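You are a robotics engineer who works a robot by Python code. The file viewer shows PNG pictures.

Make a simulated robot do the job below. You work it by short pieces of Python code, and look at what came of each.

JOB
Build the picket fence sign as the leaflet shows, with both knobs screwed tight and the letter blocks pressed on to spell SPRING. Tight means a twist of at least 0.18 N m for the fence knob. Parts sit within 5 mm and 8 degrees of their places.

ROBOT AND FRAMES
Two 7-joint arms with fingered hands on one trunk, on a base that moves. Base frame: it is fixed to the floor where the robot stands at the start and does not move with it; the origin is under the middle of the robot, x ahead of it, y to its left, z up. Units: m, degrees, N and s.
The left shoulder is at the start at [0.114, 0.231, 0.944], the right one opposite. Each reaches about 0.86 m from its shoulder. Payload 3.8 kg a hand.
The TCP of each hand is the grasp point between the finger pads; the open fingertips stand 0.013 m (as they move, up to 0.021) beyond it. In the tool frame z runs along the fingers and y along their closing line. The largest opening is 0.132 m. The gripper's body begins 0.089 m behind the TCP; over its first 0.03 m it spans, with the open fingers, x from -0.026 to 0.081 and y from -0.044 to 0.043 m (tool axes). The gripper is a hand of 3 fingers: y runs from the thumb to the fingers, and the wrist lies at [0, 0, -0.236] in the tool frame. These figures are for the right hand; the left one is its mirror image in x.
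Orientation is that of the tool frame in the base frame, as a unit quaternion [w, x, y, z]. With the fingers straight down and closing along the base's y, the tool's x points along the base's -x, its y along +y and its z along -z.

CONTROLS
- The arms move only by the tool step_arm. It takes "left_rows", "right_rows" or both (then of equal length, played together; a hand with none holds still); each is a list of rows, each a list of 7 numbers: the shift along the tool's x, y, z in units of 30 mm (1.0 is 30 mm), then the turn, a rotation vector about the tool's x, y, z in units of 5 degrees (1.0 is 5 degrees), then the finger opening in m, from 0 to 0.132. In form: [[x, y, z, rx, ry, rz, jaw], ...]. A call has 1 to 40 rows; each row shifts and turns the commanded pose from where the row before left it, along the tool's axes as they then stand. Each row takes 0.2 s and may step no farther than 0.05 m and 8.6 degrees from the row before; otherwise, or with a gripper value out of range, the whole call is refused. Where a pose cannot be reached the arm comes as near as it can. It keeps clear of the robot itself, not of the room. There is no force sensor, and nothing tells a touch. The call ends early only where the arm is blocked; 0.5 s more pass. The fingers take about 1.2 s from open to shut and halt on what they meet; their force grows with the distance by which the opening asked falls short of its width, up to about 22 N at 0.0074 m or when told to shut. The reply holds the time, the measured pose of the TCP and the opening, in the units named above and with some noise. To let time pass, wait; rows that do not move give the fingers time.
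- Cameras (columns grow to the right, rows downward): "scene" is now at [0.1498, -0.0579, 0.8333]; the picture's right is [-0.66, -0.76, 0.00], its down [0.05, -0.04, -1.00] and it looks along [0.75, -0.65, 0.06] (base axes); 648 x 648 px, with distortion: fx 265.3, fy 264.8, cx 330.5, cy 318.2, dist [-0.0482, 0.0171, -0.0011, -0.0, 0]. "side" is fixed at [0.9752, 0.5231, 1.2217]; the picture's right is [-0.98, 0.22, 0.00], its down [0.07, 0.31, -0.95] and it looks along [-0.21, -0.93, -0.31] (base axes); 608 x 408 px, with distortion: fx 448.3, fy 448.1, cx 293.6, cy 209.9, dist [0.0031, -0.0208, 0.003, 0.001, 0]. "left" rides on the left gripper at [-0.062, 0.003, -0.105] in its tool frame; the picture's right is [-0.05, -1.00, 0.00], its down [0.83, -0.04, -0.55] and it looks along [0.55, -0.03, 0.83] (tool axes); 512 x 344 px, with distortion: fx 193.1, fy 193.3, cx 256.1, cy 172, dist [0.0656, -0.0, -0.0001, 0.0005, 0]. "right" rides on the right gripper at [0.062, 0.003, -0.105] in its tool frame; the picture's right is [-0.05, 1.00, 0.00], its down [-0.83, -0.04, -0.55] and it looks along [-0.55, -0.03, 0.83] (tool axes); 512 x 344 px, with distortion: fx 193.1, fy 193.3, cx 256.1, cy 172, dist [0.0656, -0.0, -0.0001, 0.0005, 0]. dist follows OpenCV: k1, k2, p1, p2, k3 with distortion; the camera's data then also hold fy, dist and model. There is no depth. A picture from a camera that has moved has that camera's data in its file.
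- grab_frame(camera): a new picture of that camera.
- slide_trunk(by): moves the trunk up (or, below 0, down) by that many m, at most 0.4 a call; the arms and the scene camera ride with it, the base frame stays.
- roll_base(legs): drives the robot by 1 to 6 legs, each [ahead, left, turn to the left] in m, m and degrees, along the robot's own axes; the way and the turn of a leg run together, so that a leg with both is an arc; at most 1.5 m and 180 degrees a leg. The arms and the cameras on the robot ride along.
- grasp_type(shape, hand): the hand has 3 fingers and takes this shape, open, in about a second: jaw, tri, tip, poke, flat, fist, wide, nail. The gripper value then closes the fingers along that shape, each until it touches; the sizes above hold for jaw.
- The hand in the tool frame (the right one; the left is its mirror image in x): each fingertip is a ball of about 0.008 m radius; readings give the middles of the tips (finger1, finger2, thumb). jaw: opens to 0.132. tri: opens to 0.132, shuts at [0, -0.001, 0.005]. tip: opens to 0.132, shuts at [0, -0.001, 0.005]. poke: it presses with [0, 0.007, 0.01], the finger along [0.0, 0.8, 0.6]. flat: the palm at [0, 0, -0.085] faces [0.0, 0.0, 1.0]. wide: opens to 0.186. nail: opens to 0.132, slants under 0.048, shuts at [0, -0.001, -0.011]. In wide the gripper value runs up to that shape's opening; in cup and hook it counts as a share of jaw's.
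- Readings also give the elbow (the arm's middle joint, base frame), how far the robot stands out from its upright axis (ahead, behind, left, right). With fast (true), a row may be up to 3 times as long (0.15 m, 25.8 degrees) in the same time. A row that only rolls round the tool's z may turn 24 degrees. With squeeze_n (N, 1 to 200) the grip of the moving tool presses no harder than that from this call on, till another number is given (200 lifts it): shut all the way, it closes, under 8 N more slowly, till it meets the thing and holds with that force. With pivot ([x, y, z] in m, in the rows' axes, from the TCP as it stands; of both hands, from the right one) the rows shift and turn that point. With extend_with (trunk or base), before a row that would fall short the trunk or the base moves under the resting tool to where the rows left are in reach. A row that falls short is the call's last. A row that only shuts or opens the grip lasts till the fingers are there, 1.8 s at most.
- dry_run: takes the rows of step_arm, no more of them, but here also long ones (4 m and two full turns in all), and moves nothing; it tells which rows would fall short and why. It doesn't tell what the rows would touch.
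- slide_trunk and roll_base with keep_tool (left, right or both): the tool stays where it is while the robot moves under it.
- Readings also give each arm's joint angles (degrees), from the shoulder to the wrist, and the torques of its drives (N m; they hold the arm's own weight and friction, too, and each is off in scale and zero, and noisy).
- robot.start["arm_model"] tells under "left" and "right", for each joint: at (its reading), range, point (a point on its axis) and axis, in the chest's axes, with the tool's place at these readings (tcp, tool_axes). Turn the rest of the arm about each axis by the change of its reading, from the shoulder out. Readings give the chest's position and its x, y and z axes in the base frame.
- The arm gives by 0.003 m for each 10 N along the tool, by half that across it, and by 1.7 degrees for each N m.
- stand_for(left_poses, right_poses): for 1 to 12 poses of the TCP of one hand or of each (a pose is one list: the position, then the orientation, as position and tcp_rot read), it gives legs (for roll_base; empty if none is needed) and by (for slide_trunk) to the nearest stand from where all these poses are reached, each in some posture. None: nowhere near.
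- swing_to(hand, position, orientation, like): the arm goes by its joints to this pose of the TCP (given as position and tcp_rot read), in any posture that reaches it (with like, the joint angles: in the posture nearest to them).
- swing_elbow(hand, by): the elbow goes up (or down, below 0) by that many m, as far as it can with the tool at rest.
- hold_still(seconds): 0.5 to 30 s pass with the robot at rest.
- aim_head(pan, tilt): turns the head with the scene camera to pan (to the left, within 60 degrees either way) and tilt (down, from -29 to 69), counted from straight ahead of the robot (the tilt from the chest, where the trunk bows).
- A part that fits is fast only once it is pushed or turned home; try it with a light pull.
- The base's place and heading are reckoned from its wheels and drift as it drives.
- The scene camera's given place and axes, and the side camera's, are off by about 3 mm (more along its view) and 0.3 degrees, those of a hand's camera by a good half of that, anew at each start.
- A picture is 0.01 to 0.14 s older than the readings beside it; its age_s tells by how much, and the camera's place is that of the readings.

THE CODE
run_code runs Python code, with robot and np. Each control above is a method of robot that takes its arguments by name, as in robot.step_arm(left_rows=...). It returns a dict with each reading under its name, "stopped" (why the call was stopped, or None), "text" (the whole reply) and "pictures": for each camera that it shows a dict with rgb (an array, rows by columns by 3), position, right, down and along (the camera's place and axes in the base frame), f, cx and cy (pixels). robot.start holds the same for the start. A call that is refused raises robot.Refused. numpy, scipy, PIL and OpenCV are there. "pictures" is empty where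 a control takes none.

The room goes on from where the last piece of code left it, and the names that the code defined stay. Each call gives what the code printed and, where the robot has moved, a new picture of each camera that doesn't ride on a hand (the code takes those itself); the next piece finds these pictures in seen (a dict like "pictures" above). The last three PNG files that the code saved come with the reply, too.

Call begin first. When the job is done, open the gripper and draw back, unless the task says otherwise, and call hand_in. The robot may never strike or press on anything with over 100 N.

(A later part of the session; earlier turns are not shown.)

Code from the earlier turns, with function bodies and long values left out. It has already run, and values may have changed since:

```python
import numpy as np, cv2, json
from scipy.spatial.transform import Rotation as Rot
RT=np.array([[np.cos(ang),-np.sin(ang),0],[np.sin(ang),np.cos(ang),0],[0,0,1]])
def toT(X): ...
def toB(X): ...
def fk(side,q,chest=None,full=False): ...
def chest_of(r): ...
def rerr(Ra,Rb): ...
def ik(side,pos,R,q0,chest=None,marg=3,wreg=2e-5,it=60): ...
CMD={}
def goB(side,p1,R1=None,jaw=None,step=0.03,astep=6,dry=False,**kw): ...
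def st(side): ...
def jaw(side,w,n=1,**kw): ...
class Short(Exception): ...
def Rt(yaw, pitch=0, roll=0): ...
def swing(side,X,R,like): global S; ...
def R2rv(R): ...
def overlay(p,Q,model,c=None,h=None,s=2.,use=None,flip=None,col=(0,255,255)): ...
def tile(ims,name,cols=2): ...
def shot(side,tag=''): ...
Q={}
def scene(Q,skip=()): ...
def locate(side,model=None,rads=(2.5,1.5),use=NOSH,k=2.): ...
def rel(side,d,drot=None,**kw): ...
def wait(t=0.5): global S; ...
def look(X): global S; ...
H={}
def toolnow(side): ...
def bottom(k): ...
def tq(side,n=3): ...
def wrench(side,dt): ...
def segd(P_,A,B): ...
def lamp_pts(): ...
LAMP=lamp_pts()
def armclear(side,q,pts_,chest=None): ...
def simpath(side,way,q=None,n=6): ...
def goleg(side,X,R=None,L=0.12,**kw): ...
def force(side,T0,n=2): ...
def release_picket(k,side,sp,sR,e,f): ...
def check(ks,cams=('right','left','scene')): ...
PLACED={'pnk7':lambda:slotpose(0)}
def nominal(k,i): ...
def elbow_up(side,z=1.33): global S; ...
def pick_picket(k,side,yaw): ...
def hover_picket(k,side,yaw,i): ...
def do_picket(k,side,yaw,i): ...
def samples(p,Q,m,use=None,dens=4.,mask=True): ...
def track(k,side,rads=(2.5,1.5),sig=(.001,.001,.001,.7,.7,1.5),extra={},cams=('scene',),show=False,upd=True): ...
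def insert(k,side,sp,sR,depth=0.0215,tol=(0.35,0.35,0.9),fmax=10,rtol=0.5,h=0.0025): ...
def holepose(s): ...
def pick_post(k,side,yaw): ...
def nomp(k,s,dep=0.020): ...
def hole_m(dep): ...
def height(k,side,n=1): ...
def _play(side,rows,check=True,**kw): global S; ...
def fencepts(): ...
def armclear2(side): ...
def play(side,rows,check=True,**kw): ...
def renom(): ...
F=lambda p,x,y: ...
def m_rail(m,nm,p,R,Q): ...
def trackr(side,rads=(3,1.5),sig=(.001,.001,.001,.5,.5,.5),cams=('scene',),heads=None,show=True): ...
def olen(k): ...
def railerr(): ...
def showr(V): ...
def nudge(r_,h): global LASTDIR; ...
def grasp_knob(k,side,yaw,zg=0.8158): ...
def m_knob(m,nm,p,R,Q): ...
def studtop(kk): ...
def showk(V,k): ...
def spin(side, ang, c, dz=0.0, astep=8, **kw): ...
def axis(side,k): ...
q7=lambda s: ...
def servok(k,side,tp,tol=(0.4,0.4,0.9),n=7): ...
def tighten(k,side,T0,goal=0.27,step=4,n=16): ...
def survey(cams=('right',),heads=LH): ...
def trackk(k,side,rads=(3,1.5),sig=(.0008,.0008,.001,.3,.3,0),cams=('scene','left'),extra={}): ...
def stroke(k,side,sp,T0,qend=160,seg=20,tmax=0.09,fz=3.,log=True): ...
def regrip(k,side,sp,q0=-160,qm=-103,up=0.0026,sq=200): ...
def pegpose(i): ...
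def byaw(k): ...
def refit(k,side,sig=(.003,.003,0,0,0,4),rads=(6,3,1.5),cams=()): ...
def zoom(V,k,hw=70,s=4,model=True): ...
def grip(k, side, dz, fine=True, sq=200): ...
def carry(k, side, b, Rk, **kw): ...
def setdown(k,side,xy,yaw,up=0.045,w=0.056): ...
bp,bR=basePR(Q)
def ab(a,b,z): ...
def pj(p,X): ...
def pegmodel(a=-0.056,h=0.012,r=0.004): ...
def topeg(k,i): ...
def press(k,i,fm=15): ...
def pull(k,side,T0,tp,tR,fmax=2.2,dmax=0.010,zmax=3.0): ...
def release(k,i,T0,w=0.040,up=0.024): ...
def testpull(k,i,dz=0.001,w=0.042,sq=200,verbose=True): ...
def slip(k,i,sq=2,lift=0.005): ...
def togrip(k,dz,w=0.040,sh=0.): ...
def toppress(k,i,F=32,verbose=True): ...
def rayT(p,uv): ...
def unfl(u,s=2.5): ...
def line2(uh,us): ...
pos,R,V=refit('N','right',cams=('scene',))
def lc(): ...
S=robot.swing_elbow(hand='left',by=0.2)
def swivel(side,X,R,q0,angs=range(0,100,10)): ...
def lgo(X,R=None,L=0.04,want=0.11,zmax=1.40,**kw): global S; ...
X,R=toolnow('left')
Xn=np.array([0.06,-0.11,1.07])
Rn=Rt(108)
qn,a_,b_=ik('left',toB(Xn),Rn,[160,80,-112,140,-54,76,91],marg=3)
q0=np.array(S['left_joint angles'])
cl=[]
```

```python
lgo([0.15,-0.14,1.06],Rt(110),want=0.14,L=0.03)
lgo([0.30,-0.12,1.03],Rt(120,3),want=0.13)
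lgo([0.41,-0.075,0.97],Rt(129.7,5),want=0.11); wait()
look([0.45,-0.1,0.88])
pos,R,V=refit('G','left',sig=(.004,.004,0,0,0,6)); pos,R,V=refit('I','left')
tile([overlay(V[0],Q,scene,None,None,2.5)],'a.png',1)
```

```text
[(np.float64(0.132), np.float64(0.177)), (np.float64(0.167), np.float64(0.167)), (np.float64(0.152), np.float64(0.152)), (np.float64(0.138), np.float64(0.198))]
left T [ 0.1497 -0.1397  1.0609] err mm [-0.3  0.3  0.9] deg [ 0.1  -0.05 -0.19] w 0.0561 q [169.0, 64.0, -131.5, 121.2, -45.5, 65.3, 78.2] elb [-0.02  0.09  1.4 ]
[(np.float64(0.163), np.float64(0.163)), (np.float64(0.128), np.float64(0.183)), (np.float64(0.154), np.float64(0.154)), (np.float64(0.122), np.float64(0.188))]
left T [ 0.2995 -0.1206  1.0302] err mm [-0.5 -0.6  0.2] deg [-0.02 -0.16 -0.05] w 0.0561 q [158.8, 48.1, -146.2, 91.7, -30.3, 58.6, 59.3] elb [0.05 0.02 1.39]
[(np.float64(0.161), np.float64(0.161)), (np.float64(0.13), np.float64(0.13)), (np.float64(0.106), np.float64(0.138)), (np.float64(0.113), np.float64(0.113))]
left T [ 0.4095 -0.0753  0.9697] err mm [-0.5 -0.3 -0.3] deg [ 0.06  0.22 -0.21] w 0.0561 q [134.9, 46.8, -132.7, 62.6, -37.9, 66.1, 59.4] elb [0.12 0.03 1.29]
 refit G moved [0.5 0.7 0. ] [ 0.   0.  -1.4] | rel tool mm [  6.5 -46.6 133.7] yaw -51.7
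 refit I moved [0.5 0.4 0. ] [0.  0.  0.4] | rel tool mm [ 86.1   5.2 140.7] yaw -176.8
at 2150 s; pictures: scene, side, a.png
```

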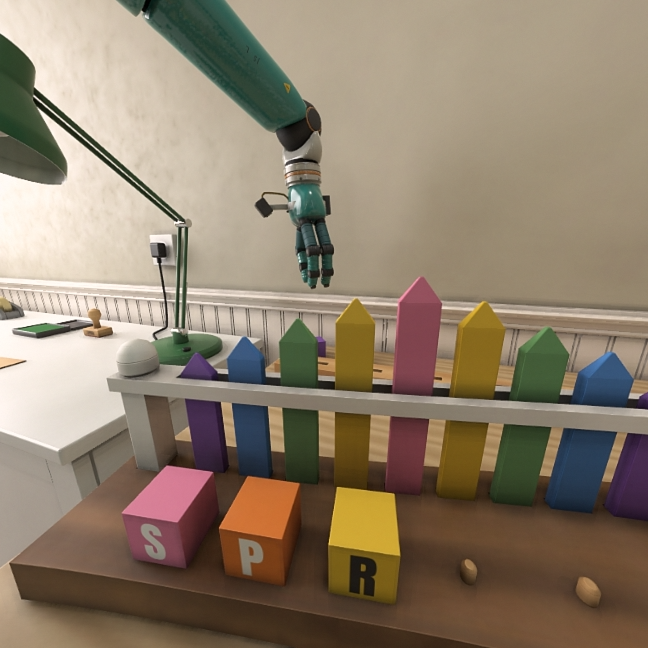

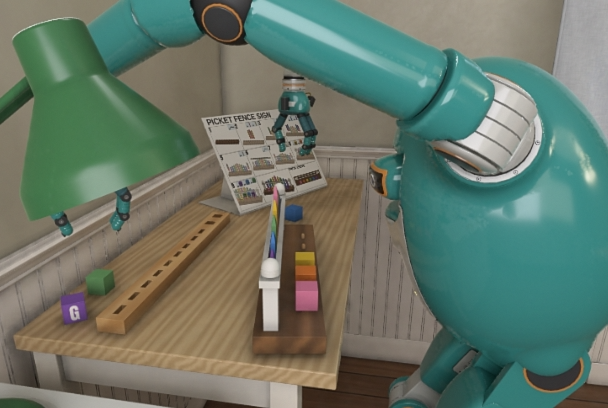

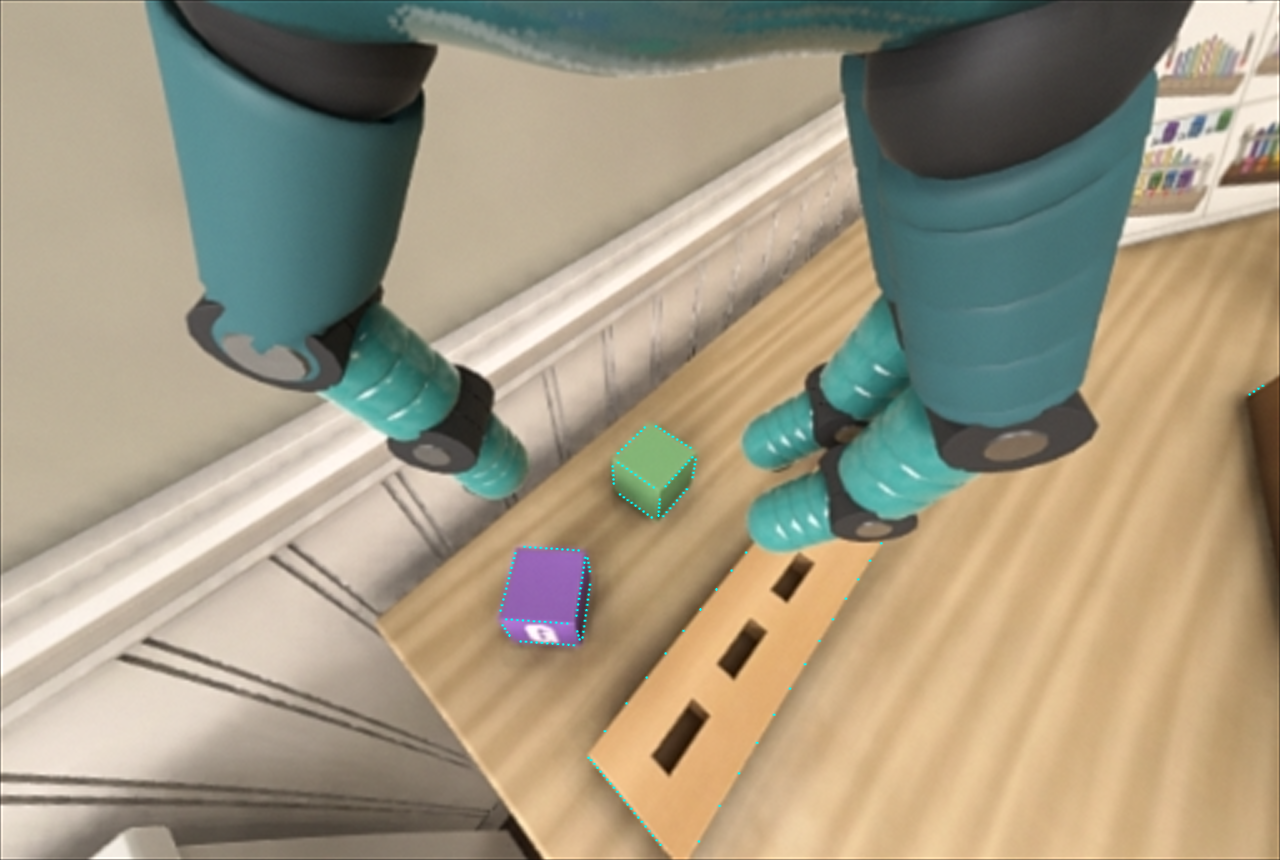

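```python
c=Q['G'][:3].copy()
lgo([c[0]-0.004,c[1],0.88],Rt(byaw('G')+180,5),want=0.105,step=0.02); wait()
V2=grip('G','left',0.008,fine=False); print(lc())
rel('left',[-0.002,0,0.025],step=0.008); wait(); V3,SD=track('G','left',cams=()); print(H['G'][0].round(4),Q['G'].round(4),lc()); st('left')
tile([overlay(V3[0],Q,scene,None,None,2)],'a.png',1)
```

```text
[(np.float64(0.088), np.float64(0.11)), (np.float64(0.087), np.float64(0.094)), (np.float64(0.086), np.float64(0.092))]
left T [ 0.4512 -0.0599  0.8795] err mm [-1.7  0.2 -0.5] deg [-0.14  0.25  0.26] w 0.0561 q [120.6, 37.4, -134.7, 42.9, -30.9, 64.8, 48.4] elb [ 0.16 -0.    1.2 ]
 refit G moved [0.5 0.9 0. ] [0. 0. 0.] | rel tool mm [-1.4 -5.  44. ] yaw -51.6
 refit G moved [ 0.1 -0.3  0. ] [0.  0.  0.2] | rel tool mm [-2.1 -0.4 15.8] yaw -51.5
 F before grip [-3.2 -0.3 -0.8]
 width 0.0322
 refit G moved [1.1 1.2 0.5] [ 1.   0.1 -0.1] | rel tool mm [  0.7   0.  -10.3] yaw -51.6
0.08340680447504281
[ 0.0006  0.     -0.0103] [  0.4564  -0.0577   0.8646   1.1648  -0.0785 -51.3948] 0.08088247053309378
left T [ 0.4573 -0.0572  0.8535] err mm [1.2 0.9 0.4] deg [-0.14  0.25  0.26] w 0.0322 q [114.8, 37.0, -126.3, 38.6, -38.7, 65.9, 49.3] elb [0.16 0.   1.17]
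at 2163 s; pictures: scene, side, a.png
```

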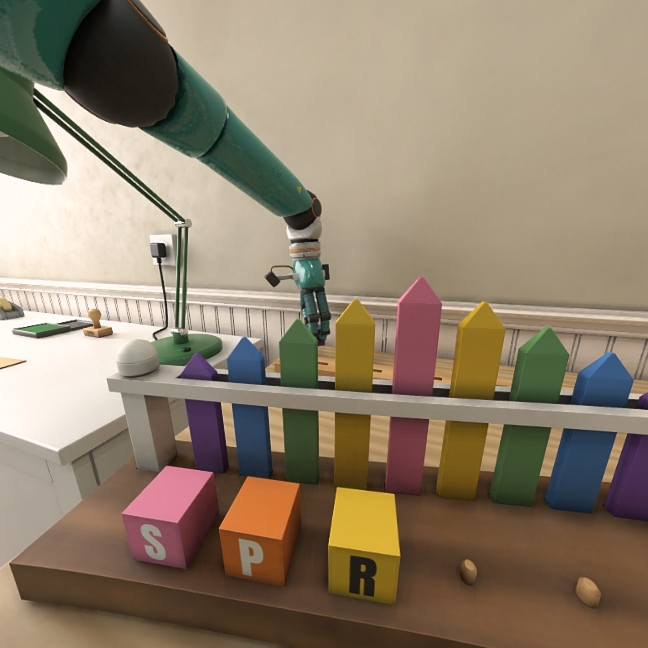

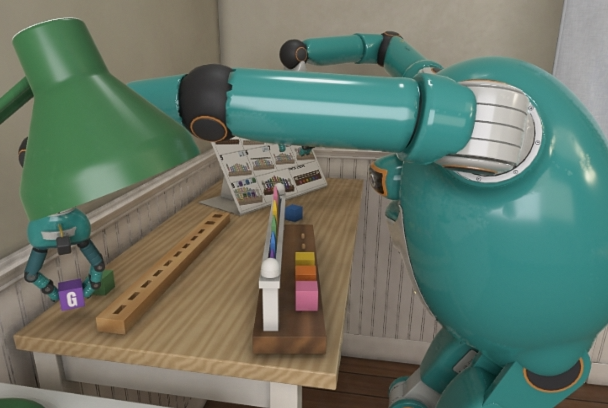

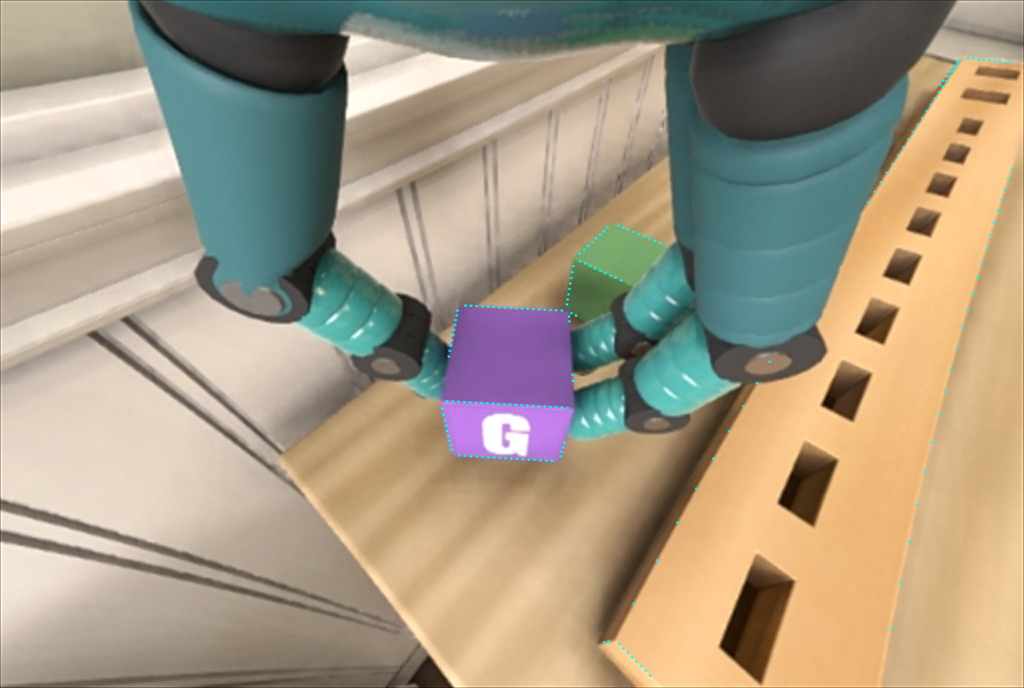

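```python
lgo([0.45,-0.065,0.90],want=0.10,step=0.02)
lgo([0.36,-0.17,0.905],want=0.12)
lgo([0.297,-0.28,0.90],Rt(140,5),want=0.12)
V=setdown('G','left',(0.297,-0.29),-40); print(Q['G'],lc(),armclear2('left'))
c=Q['I'][:3].copy()
lgo([0.30,-0.28,0.90],want=0.12)
lgo([0.42,-0.18,0.92],Rt(byaw('I'),12),want=0.12)
lgo([c[0]-0.008,c[1],0.88],want=0.11,step=0.02); wait()
pos,R,V2=refit('I','left')
tile([overlay(V[0],Q,scene,None,None,2),overlay(V2[0],Q,scene,None,None,2)],'a.png',1)
```

```text
[(np.float64(0.083), np.float64(0.109)), (np.float64(0.112), np.float64(0.112))]
left T [ 0.4511 -0.0642  0.8986] err mm [ 1.1  0.8 -1.4] deg [-0.09 -0.    0.27] w 0.0321 q [124.5, 35.0, -144.5, 43.5, -20.5, 64.3, 45.4] elb [ 0.15 -0.01  1.22]
[(np.float64(0.115), np.float64(0.122)), (np.float64(0.128), np.float64(0.128)), (np.float64(0.123), np.float64(0.123)), (np.float64(0.123), np.float64(0.123))]
left T [ 0.3594 -0.17    0.9031] err mm [-0.6 -0.  -1.9] deg [-0.17  0.14  0.27] w 0.0318 q [133.5, 42.3, -127.9, 78.7, -47.2, 53.9, 78.1] elb [0.13 0.   1.27]
[(np.float64(0.141), np.float64(0.141)), (np.float64(0.158), np.float64(0.158)), (np.float64(0.178), np.float64(0.178)), (np.float64(0.195), np.float64(0.195))]
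left T [ 0.2984 -0.2808  0.9009] err mm [ 1.4 -0.8  0.9] deg [ 0.09  0.01 -0.26] w 0.0318 q [141.1, 29.6, -128.9, 86.8, -45.1, 47.0, 105.6] elb [ 0.12 -0.08  1.3 ]
 over [ 1.4 -1.3  7.6] [-0.4  0.7 -0.1]
 down 4 [-0.4  2.8 -3.8]
 refit G moved [0.3 1.2 0. ] [0.  0.  0.7] | rel tool mm [-2.8 -2.5 32.5] yaw -39.7
[  0.2978  -0.2908   0.8369   0.       0.     -39.6707] 0.19226696150631034 0.12403904877692103
[(np.float64(0.189), np.float64(0.189))]
left T [ 0.2989 -0.2791  0.8995] err mm [-1.1  0.9 -0.5] deg [-0.05  0.09 -0.14] w 0.0556 q [140.2, 30.6, -128.2, 86.6, -45.1, 46.8, 104.8] elb [ 0.12 -0.07  1.3 ]
[(np.float64(0.181), np.float64(0.181)), (np.float64(0.167), np.float64(0.167)), (np.float64(0.156), np.float64(0.156)), (np.float64(0.142), np.float64(0.142))]
left T [ 0.4196 -0.1822  0.9205] err mm [-0.4 -2.2  0.5] deg [ 0.21  0.05 -0.15] w 0.0559 q [132.0, 36.1, -125.8, 68.5, -55.2, 55.0, 136.3] elb [ 0.14 -0.03  1.26]
[(np.float64(0.131), np.float64(0.131)), (np.float64(0.125), np.float64(0.125))]
left T [ 0.4599 -0.1549  0.8782] err mm [ 0.1 -0.4 -1.8] deg [ 0.27  0.3  -0.15] w 0.0559 q [122.7, 32.9, -123.9, 53.7, -54.2, 56.4, 126.9] elb [ 0.16 -0.04  1.21]
 refit I moved [0.4 0.1 0. ] [ 0.   0.  -0.9] | rel tool mm [-0.8 -0.6 42.2] yaw -177.7
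at 2194 s; pictures: scene, side, a.png
```

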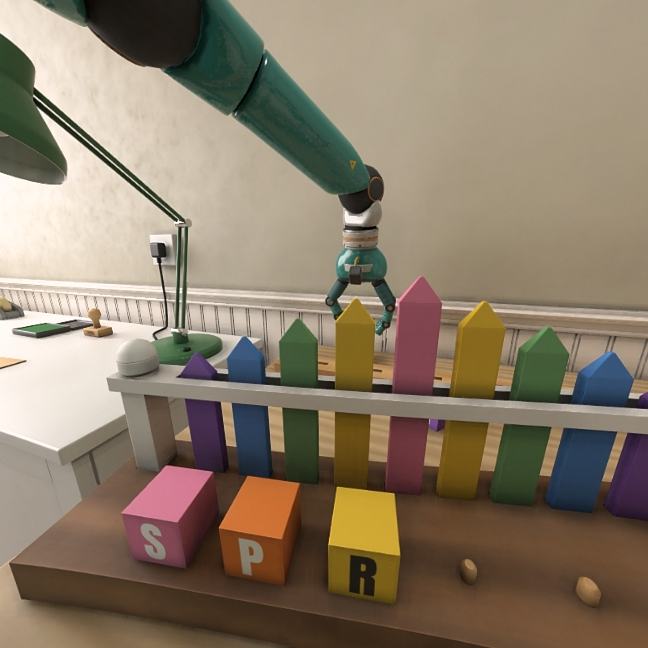

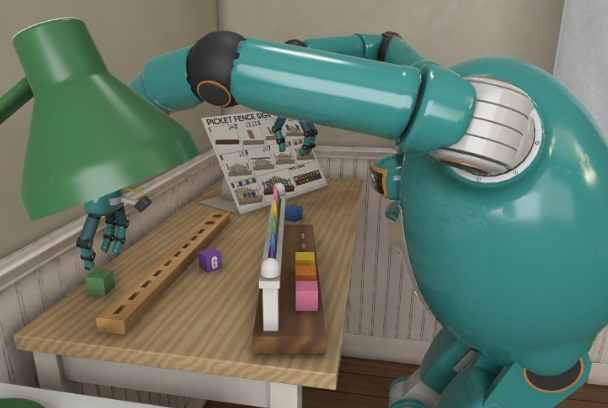

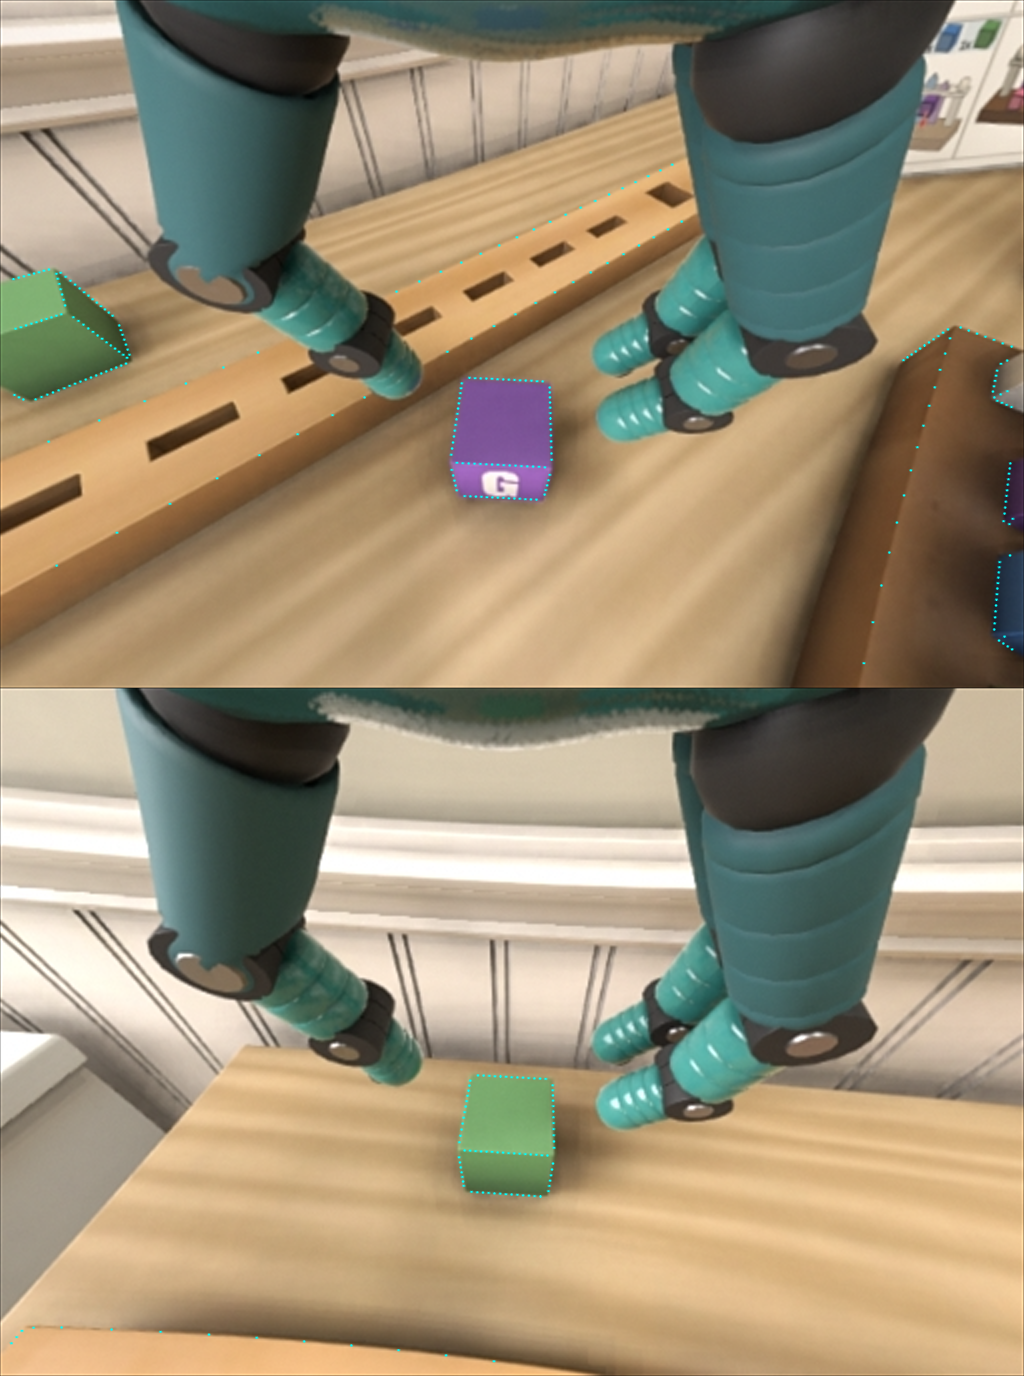

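```python
V2=grip('I','left',0.008,fine=False); print(lc())
rel('left',[-0.003,0,0.025],step=0.008); wait(); V3,SD=track('I','left',cams=()); print(H['I'][0].round(4),Q['I'].round(4),lc())
lgo([0.45,-0.16,0.905],want=0.12,step=0.02)
lgo([0.38,-0.19,0.91],Rt(135,12),want=0.12,L=0.025)
lgo([0.29,-0.20,0.89],Rt(85,12),want=0.12,L=0.025)
V=setdown('I','left',(0.285,-0.20),85); print(Q['I'],lc(),armclear2('left'))
lgo([0.29,-0.19,0.96],want=0.13)
pr=shot('right')
tile([overlay(V[0],Q,scene,None,None,2),overlay(pr,Q,None,Q['I'][:3],(64,43),8)],'a.png',1)
```

```text
refit I moved [ 0. -0.  0.] [ 0.  0. -0.] | rel tool mm [-0.8 -0.6 42.2] yaw -177.7
 refit I moved [0.1 1.2 0. ] [0.  0.  0.4] | rel tool mm [-3.6 -0.7 17.8] yaw -177.3
 F before grip [-1.4  0.5  0.3]
 width 0.0332
 refit I moved [-0.5  0.9 -0.5] [ 0.5 -0.3  0.3] | rel tool mm [ 1.1 -1.3 -9.1] yaw -177.1
0.1254423673184813
[ 0.0012 -0.0013 -0.0089] [   0.4641   -0.1517    0.8618    0.6477   -0.5999 -176.9454] 0.1242079347959143
[(np.float64(0.125), np.float64(0.125)), (np.float64(0.128), np.float64(0.128))]
left T [ 0.4483 -0.1611  0.9034] err mm [-1.7 -1.1 -1.6] deg [ 0.22 -0.07 -0.04] w 0.0332 q [126.4, 34.9, -123.6, 58.4, -55.0, 57.4, 129.5] elb [ 0.15 -0.03  1.24]
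[(np.float64(0.116), np.float64(0.159)), (np.float64(0.131), np.float64(0.131)), (np.float64(0.122), np.float64(0.122)), (np.float64(0.113), np.float64(0.172))]
left T [ 0.3805 -0.1905  0.9086] err mm [ 0.5 -0.5 -1.4] deg [-0.33  0.04  0.1 ] w 0.0327 q [141.2, 34.8, -143.9, 79.2, -25.2, 39.9, 72.1] elb [ 0.12 -0.04  1.3 ]
[(np.float64(0.142), np.float64(0.142)), (np.float64(0.118), np.float64(0.162)), (np.float64(0.132), np.float64(0.132)), (np.float64(0.115), np.float64(0.171))]
left T [ 0.291  -0.2003  0.8876] err mm [ 1.  -0.3 -2.4] deg [-0.05  0.04 -0.01] w 0.0328 q [143.1, 37.8, -144.3, 93.5, -20.2, 37.2, 20.8] elb [ 0.11 -0.03  1.32]
 over [-1.3 -0.2  6.8] [-0.8 -1.   0.1]
 down 4 [ 0.5 -1.3 -2.2]
 refit I moved [0.1 0.8 0. ] [0.  0.  0.1] | rel tool mm [-8.1 -1.  33.9] yaw 85.3
[ 0.2843 -0.2011  0.8369  0.      0.     85.2743] 0.11427080089277092 0.15057699621805243
[(np.float64(0.118), np.float64(0.182)), (np.float64(0.176), np.float64(0.176)), (np.float64(0.167), np.float64(0.167))]
left T [ 0.291  -0.1911  0.9617] err mm [ 1.  -1.1  1.7] deg [-0.02 -0.   -0.05] w 0.0557 q [149.8, 45.7, -139.2, 94.6, -27.9, 47.5, 27.3] elb [0.09 0.01 1.35]
at 2234 s; pictures: scene, side, a.png
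```

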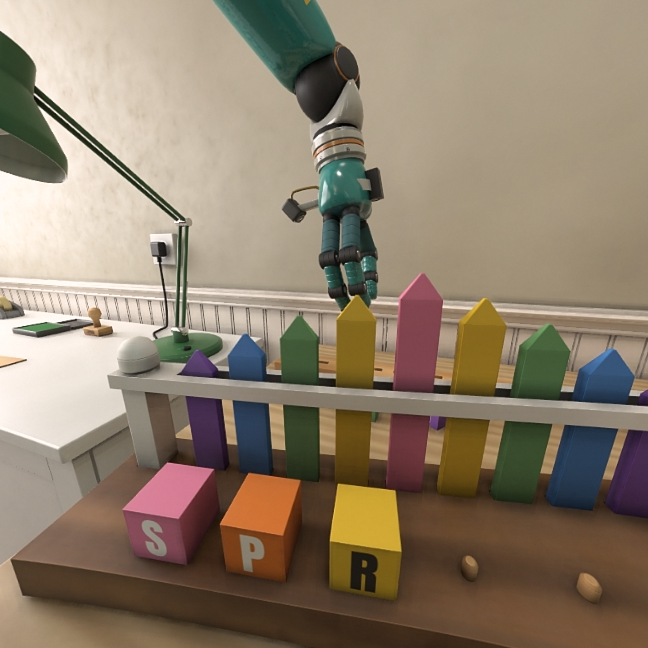

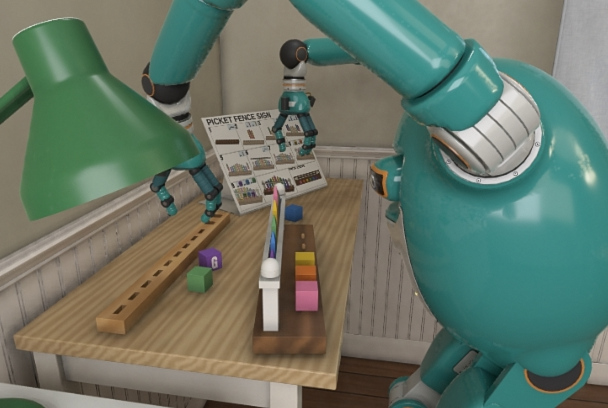

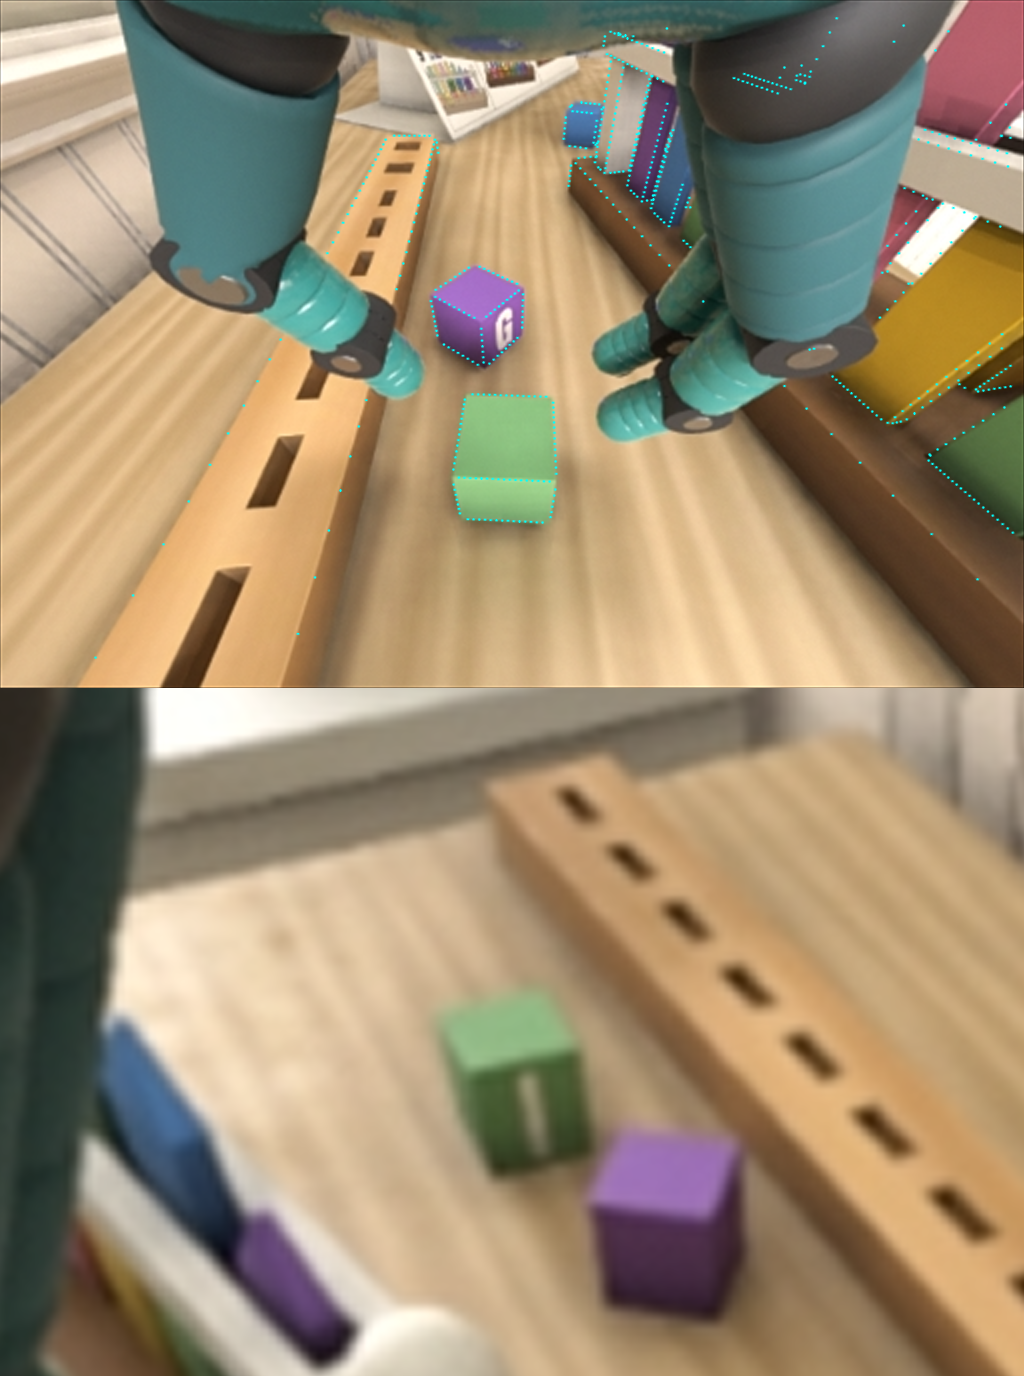

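```python
lgo([0.28,-0.16,1.09],Rt(95),want=0.14)
lgo([0.14,-0.11,1.12],want=0.14,L=0.035)
lgo([0.06,-0.04,1.13],want=0.13,L=0.025)
way=[([0.02,0.03,1.13],Rt(95)),([-0.01,0.09,1.12],Rt(95)),([-0.03,0.15,1.11],Rt(95))]
for (c_,q_,a_),w_ in zip(simpath('left',way),way): print(np.round(w_[0],2),round(c_,3),q_.round(0),round(a_,4),toT(fk('left',q_,chest_of(S),True)[2][3]).round(2))
```

```text
[(np.float64(0.163), np.float64(0.163)), (np.float64(0.159), np.float64(0.159)), (np.float64(0.154), np.float64(0.154)), (np.float64(0.157), np.float64(0.157))]
left T [ 0.2805 -0.1607  1.0891] err mm [ 0.5 -0.7 -0.9] deg [ 0.08  0.35 -0.34] w 0.0557 q [150.7, 53.8, -118.4, 87.9, -46.4, 79.0, 51.5] elb [0.06 0.04 1.36]
[(np.float64(0.148), np.float64(0.148)), (np.float64(0.139), np.float64(0.209)), (np.float64(0.195), np.float64(0.195)), (np.float64(0.178), np.float64(0.178)), (np.float64(0.164), np.float64(0.164))]
left T [ 0.1406 -0.111   1.1199] err mm [ 0.6 -1.  -0.1] deg [-0.04  0.16 -0.34] w 0.0557 q [163.9, 75.6, -114.8, 118.1, -47.6, 83.9, 65.7] elb [-0.02  0.14  1.37]
[(np.float64(0.154), np.float64(0.154)), (np.float64(0.15), np.float64(0.15)), (np.float64(0.145), np.float64(0.145)), (np.float64(0.14), np.float64(0.14)), (np.float64(0.14), np.float64(0.14))]
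left T [ 0.0583 -0.0396  1.13  ] err mm [-1.7  0.4  0. ] deg [-0.04  0.16 -0.34] w 0.0557 q [155.6, 96.8, -94.0, 131.5, -46.9, 99.3, 71.1] elb [-0.08  0.21  1.3 ]
[0.02 0.03 1.13] 0.109 [158. 113. -92. 135. -47. 111.  64.] 0.0 [-0.14  0.25  1.24]
[-0.01  0.09  1.12] 0.087 [129. 127. -67. 134. -48. 114.  48.] 0.0 [-0.22  0.25  1.22]
[-0.03  0.15  1.11] 0.076 [121. 139. -66. 130. -55. 114.  29.] 0.0 [-0.28  0.24  1.21]
at 2248 s; pictures: scene, side
```

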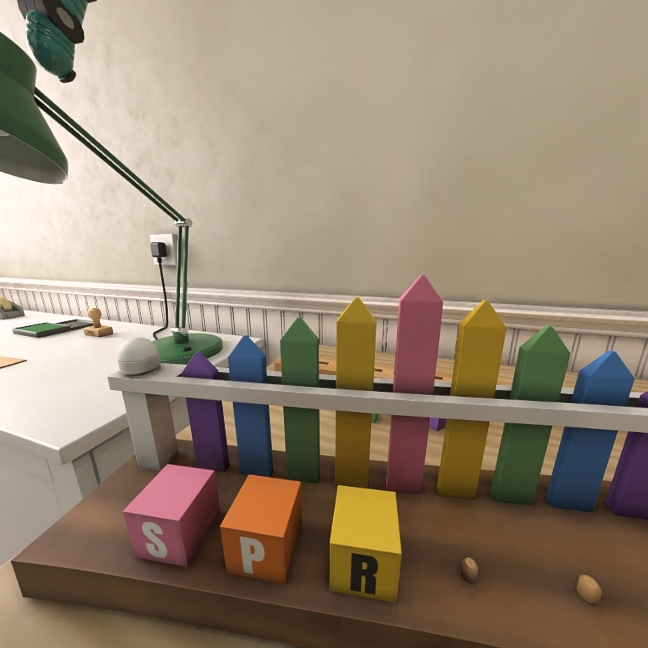

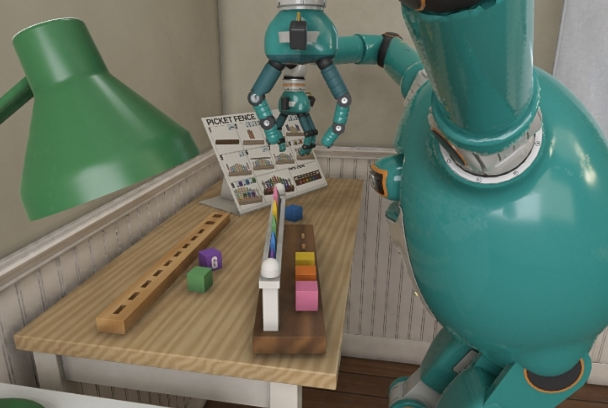

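```python
lgo([0.02,0.03,1.125],want=0.0,L=0.03); lgo([-0.015,0.09,1.115],want=0.0,L=0.03)
c=Q['G'][:3].copy(); look([0.28,-0.3,0.9])
goleg('right',[0.24,-0.55,1.06]); goleg('right',[c[0]+0.005,c[1]-0.05,1.06],Rt(10),astep=8); goleg('right',[c[0]+0.003,c[1],0.97],Rt(byaw('G')),astep=8)
goleg('right',[c[0],c[1],0.882],step=0.02); wait(); st('right')
V2=grip('G','right',0.003,fine=False)
rel('right',[0,0,0.02],step=0.008); wait(); V3,SD=track('G','right',cams=()); print(H['G'][0].round(4), R2rv(H['G'][1]@np.diag([-1,1,-1])).round(2))
tile([overlay(V3[0],Q,scene,None,None,2)],'a.png',1)
```

```text
[(np.float64(0.137), np.float64(0.137)), (np.float64(0.122), np.float64(0.122)), (np.float64(0.109), np.float64(0.109))]
left T [0.0224 0.0306 1.124 ] err mm [ 2.4  0.6 -1. ] deg [-0.08  0.31 -0.34] w 0.0557 q [155.1, 113.0, -90.7, 135.1, -47.4, 109.8, 63.3] elb [-0.14  0.25  1.24]
[(np.float64(0.102), np.float64(0.102)), (np.float64(0.095), np.float64(0.095)), (np.float64(0.09), np.float64(0.09))]
left T [-0.0139  0.0909  1.1153] err mm [1.1 0.9 0.3] deg [ 0.08  0.35 -0.34] w 0.0557 q [134.4, 128.1, -70.3, 135.1, -48.1, 115.3, 48.5] elb [-0.21  0.25  1.21]
right T [ 0.2972 -0.2937  0.8824] err mm [-0.6 -2.9  0.4] deg [-0.13 -0.1  -0.12] w 0.0548 q [129.2, 33.6, -113.1, 82.7, 118.9, -61.8, 13.7] elb [ 0.16 -0.53  1.25]
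 refit G moved [-0.3  1.4  0. ] [ 0.   0.  -0.2] | rel tool mm [ 4.   2.1 46.3] yaw -39.9
 refit G moved [0.1 0.3 0. ] [ 0.   0.  -0.3] | rel tool mm [ 0.1 -0.  14.8] yaw -40.2
 F before grip [-1.3 -1.   0.7]
 width 0.0313
 refit G moved [1.2 0.4 0.1] [0.1 2.1 1.2] | rel tool mm [-1.  -0.2 -2.3] yaw -39.0
[-0.001  -0.     -0.0023] [ 0.82  1.79 -0.58]
at 2269 s; pictures: scene, side, a.png
```

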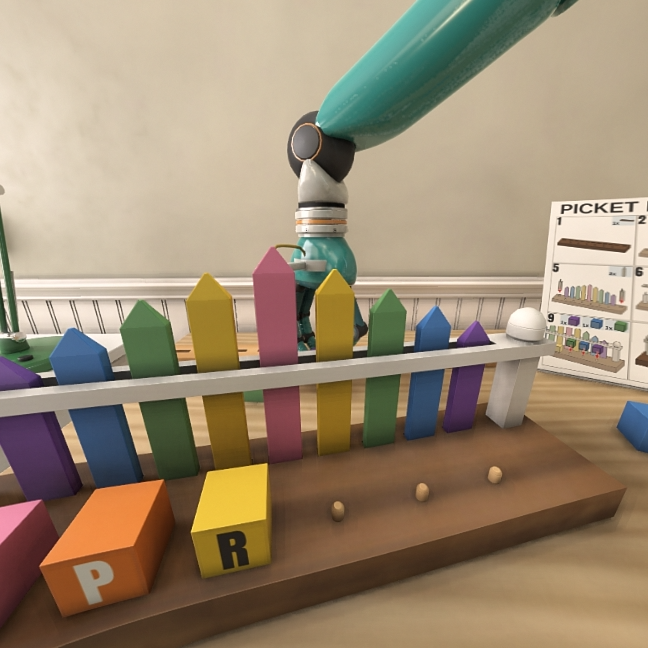

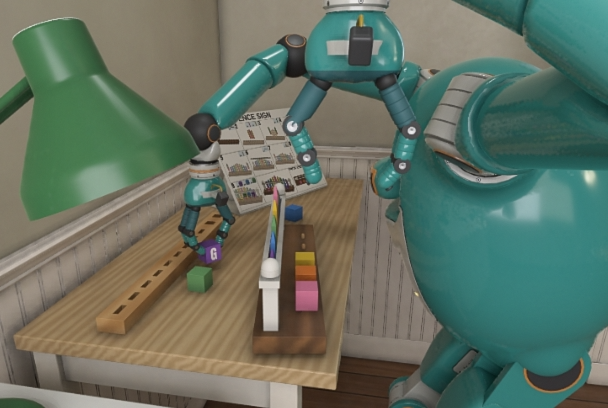

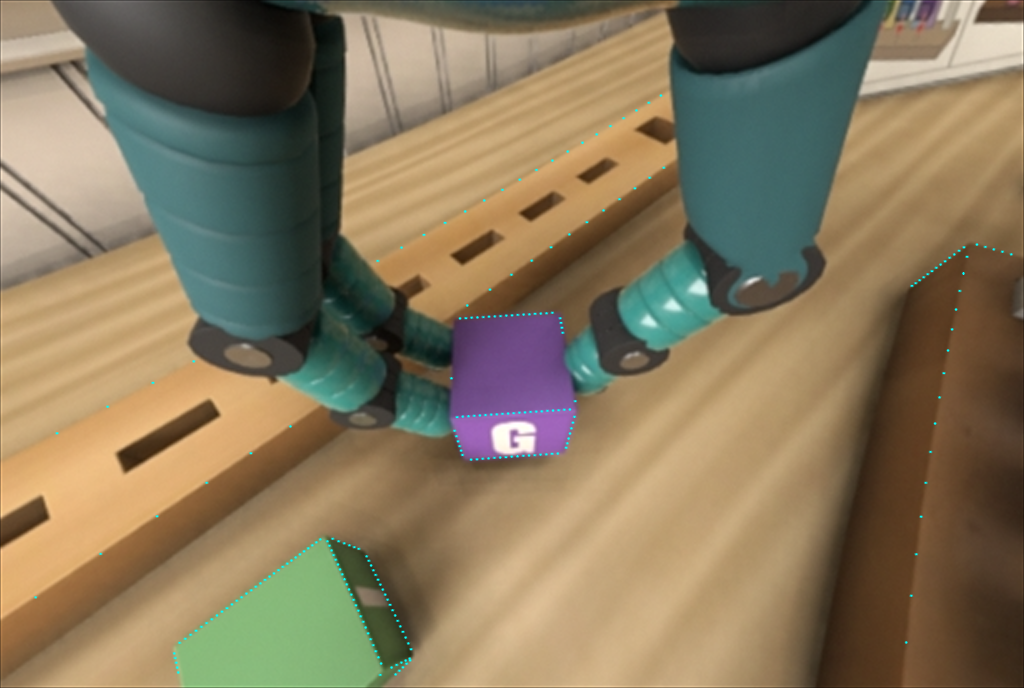

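```python
goleg('right',[0.302,-0.295,0.97],step=0.02); goleg('right',[0.29,-0.33,1.08],Rt(10.9),astep=8); goleg('right',ab(-0.07,-0.15,1.08)); goleg('right',ab(-0.067,-0.15,0.93),step=0.02)
V=topeg('G',5)
tile([overlay(V[0],Q,scene,None,None,2),overlay(V[1],Q,scene,Q['G'][:3]-[0,0,0.02],(100,70),5)],'a.png',1)
```

```text
(array([-8.8246, -1.5904, 51.4859]), array([-0.0195, -0.5107, -0.2478]))
(array([-0.9812,  0.361 , 36.0785]), array([-0.0684, -0.4144, -0.3635]))
True (array([-0.0091, -0.2887, 13.4705]), array([ 0.6857, -0.2961, -0.1203]))
right T [ 0.1183 -0.4154  0.8798] err mm [ 1.7 -1.4 -0.2] deg [ 0.06 -0.24 -0.26] w 0.0313 q [128.5, 62.9, -111.8, 136.8, 90.9, -57.9, -4.2] elb [ 0.11 -0.68  1.27]
at 2284 s; pictures: scene, side, a.png
```

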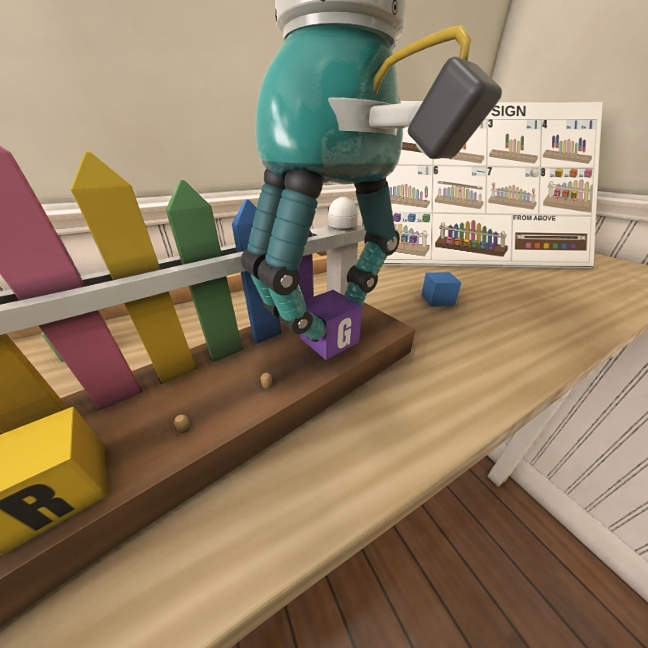

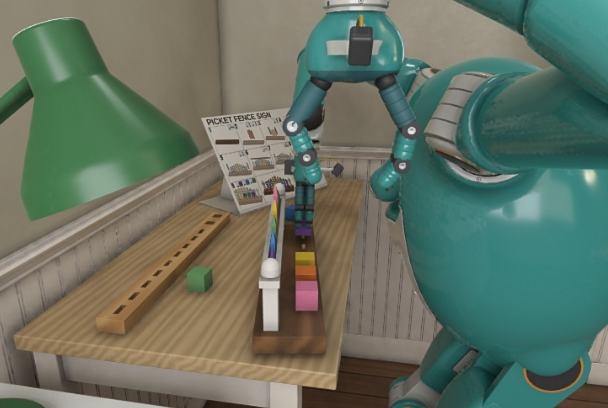

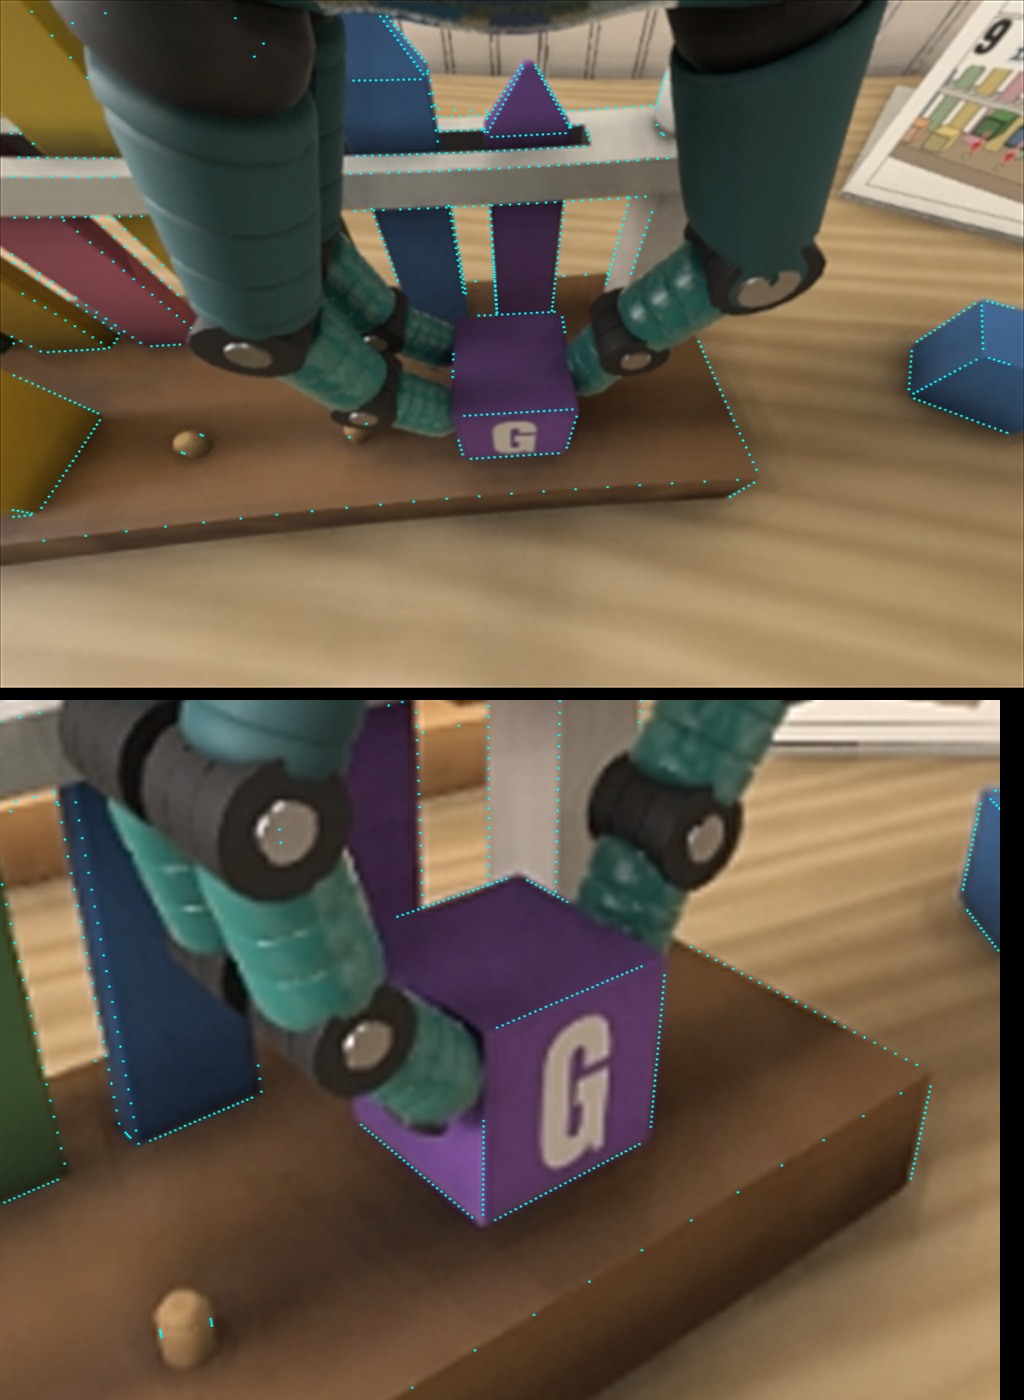

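```python
def unload(T0,to=3.):
    for j in range(8):
        f=force('right',T0)
        if -f[0][2]<to: break
        rel('right',[0,0,min(0.003,max(0.001,(-f[0][2]-2)/3500))],step=0.002)
    print(' unloaded',f[0].round(1))
tp,tR=pegpose(5)
T0,V=press('G',5,16)
unload(T0)
jaw('right',0.041,n=3); wait()
pos,R,p=locate('right'); print(((pos-Q['G'][:3])@bR*1000).round(1))
V,T0=slip('G',5,sq=2.5,lift=0.004)
PLACED['G']=lambda:pegpose(5)
```

```text
d 0.0 z 14.8 F [-0.   0.3 -0.1] [-0.06 -0.01  0.01]
  d 2.0 z 13.0 F [-0.2  0.3 -0. ] [-0.07 -0.04  0.  ]
  d 4.0 z 10.4 F [-0.3 -0.1  0.3] [ 0.02 -0.05  0.  ]
  d 6.0 z 7.9 F [ 0.2 -0.8 -1.4] [ 0.12 -0.08  0.02]
  d 8.0 z 6.2 F [-0.3 -0.7  0.1] [ 0.06 -0.16  0.  ]
  d 10.0 z 4.2 F [0.2 0.4 0.2] [ 0.02 -0.22 -0.  ]
  d 12.0 z 2.6 F [ 0.   0.3 -0.4] [-0.01 -0.18 -0.  ]
  d 14.0 z 1.0 F [ 1.1 -0.6 -3.4] [-0.   -0.25 -0.01]
  d 15.0 z 0.7 F [ 0.2 -1.4 -5.8] [ 0.41 -0.21  0.02]
 first stop [-0.28  0.62  0.85] [ 0.57  0.57 -0.07] [-0.0007 -0.0005 -0.0039]
  d 0.0 z 1.4 F [ 0.1 -0.8 -6.5] [ 0.28 -0.29  0.  ]
  d 1.0 z 1.2 F [ 1.6 -1.8 -9.4] [ 0.47 -0.37  0.01]
  d 2.0 z 1.2 F [  1.8  -1.  -10.3] [ 0.3  -0.41  0.01]
  d 3.0 z 0.7 F [  2.2  -1.5 -12.7] [ 0.5  -0.4   0.03]
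  d 4.0 z 0.5 F [  2.3  -0.6 -16.3] [ 0.36 -0.44  0.01]
 pressed [-0.48  0.91 -1.71] [0.95 1.29 0.08] [-0.0004 -0.0004 -0.0046]
 unloaded [-0.2 -0.8 -0.2]
[-0.6  0.3 -1.1]
 before [-0.28  0.57  0.85] [ 0.28  0.84 -0.18]
 w 0.0318
   [-0.  -0.5  2.4] 0.8658
   [ 0.2 -0.6  2.8] 0.8682
   [ 0.1 -0.3  2.5] 0.8675
   [-0.1 -1.1  4.4] 0.869
 after [0.42 0.3  0.67] [-0.22 -0.92 -0.01]
at 2313 s; pictures: scene, side
```

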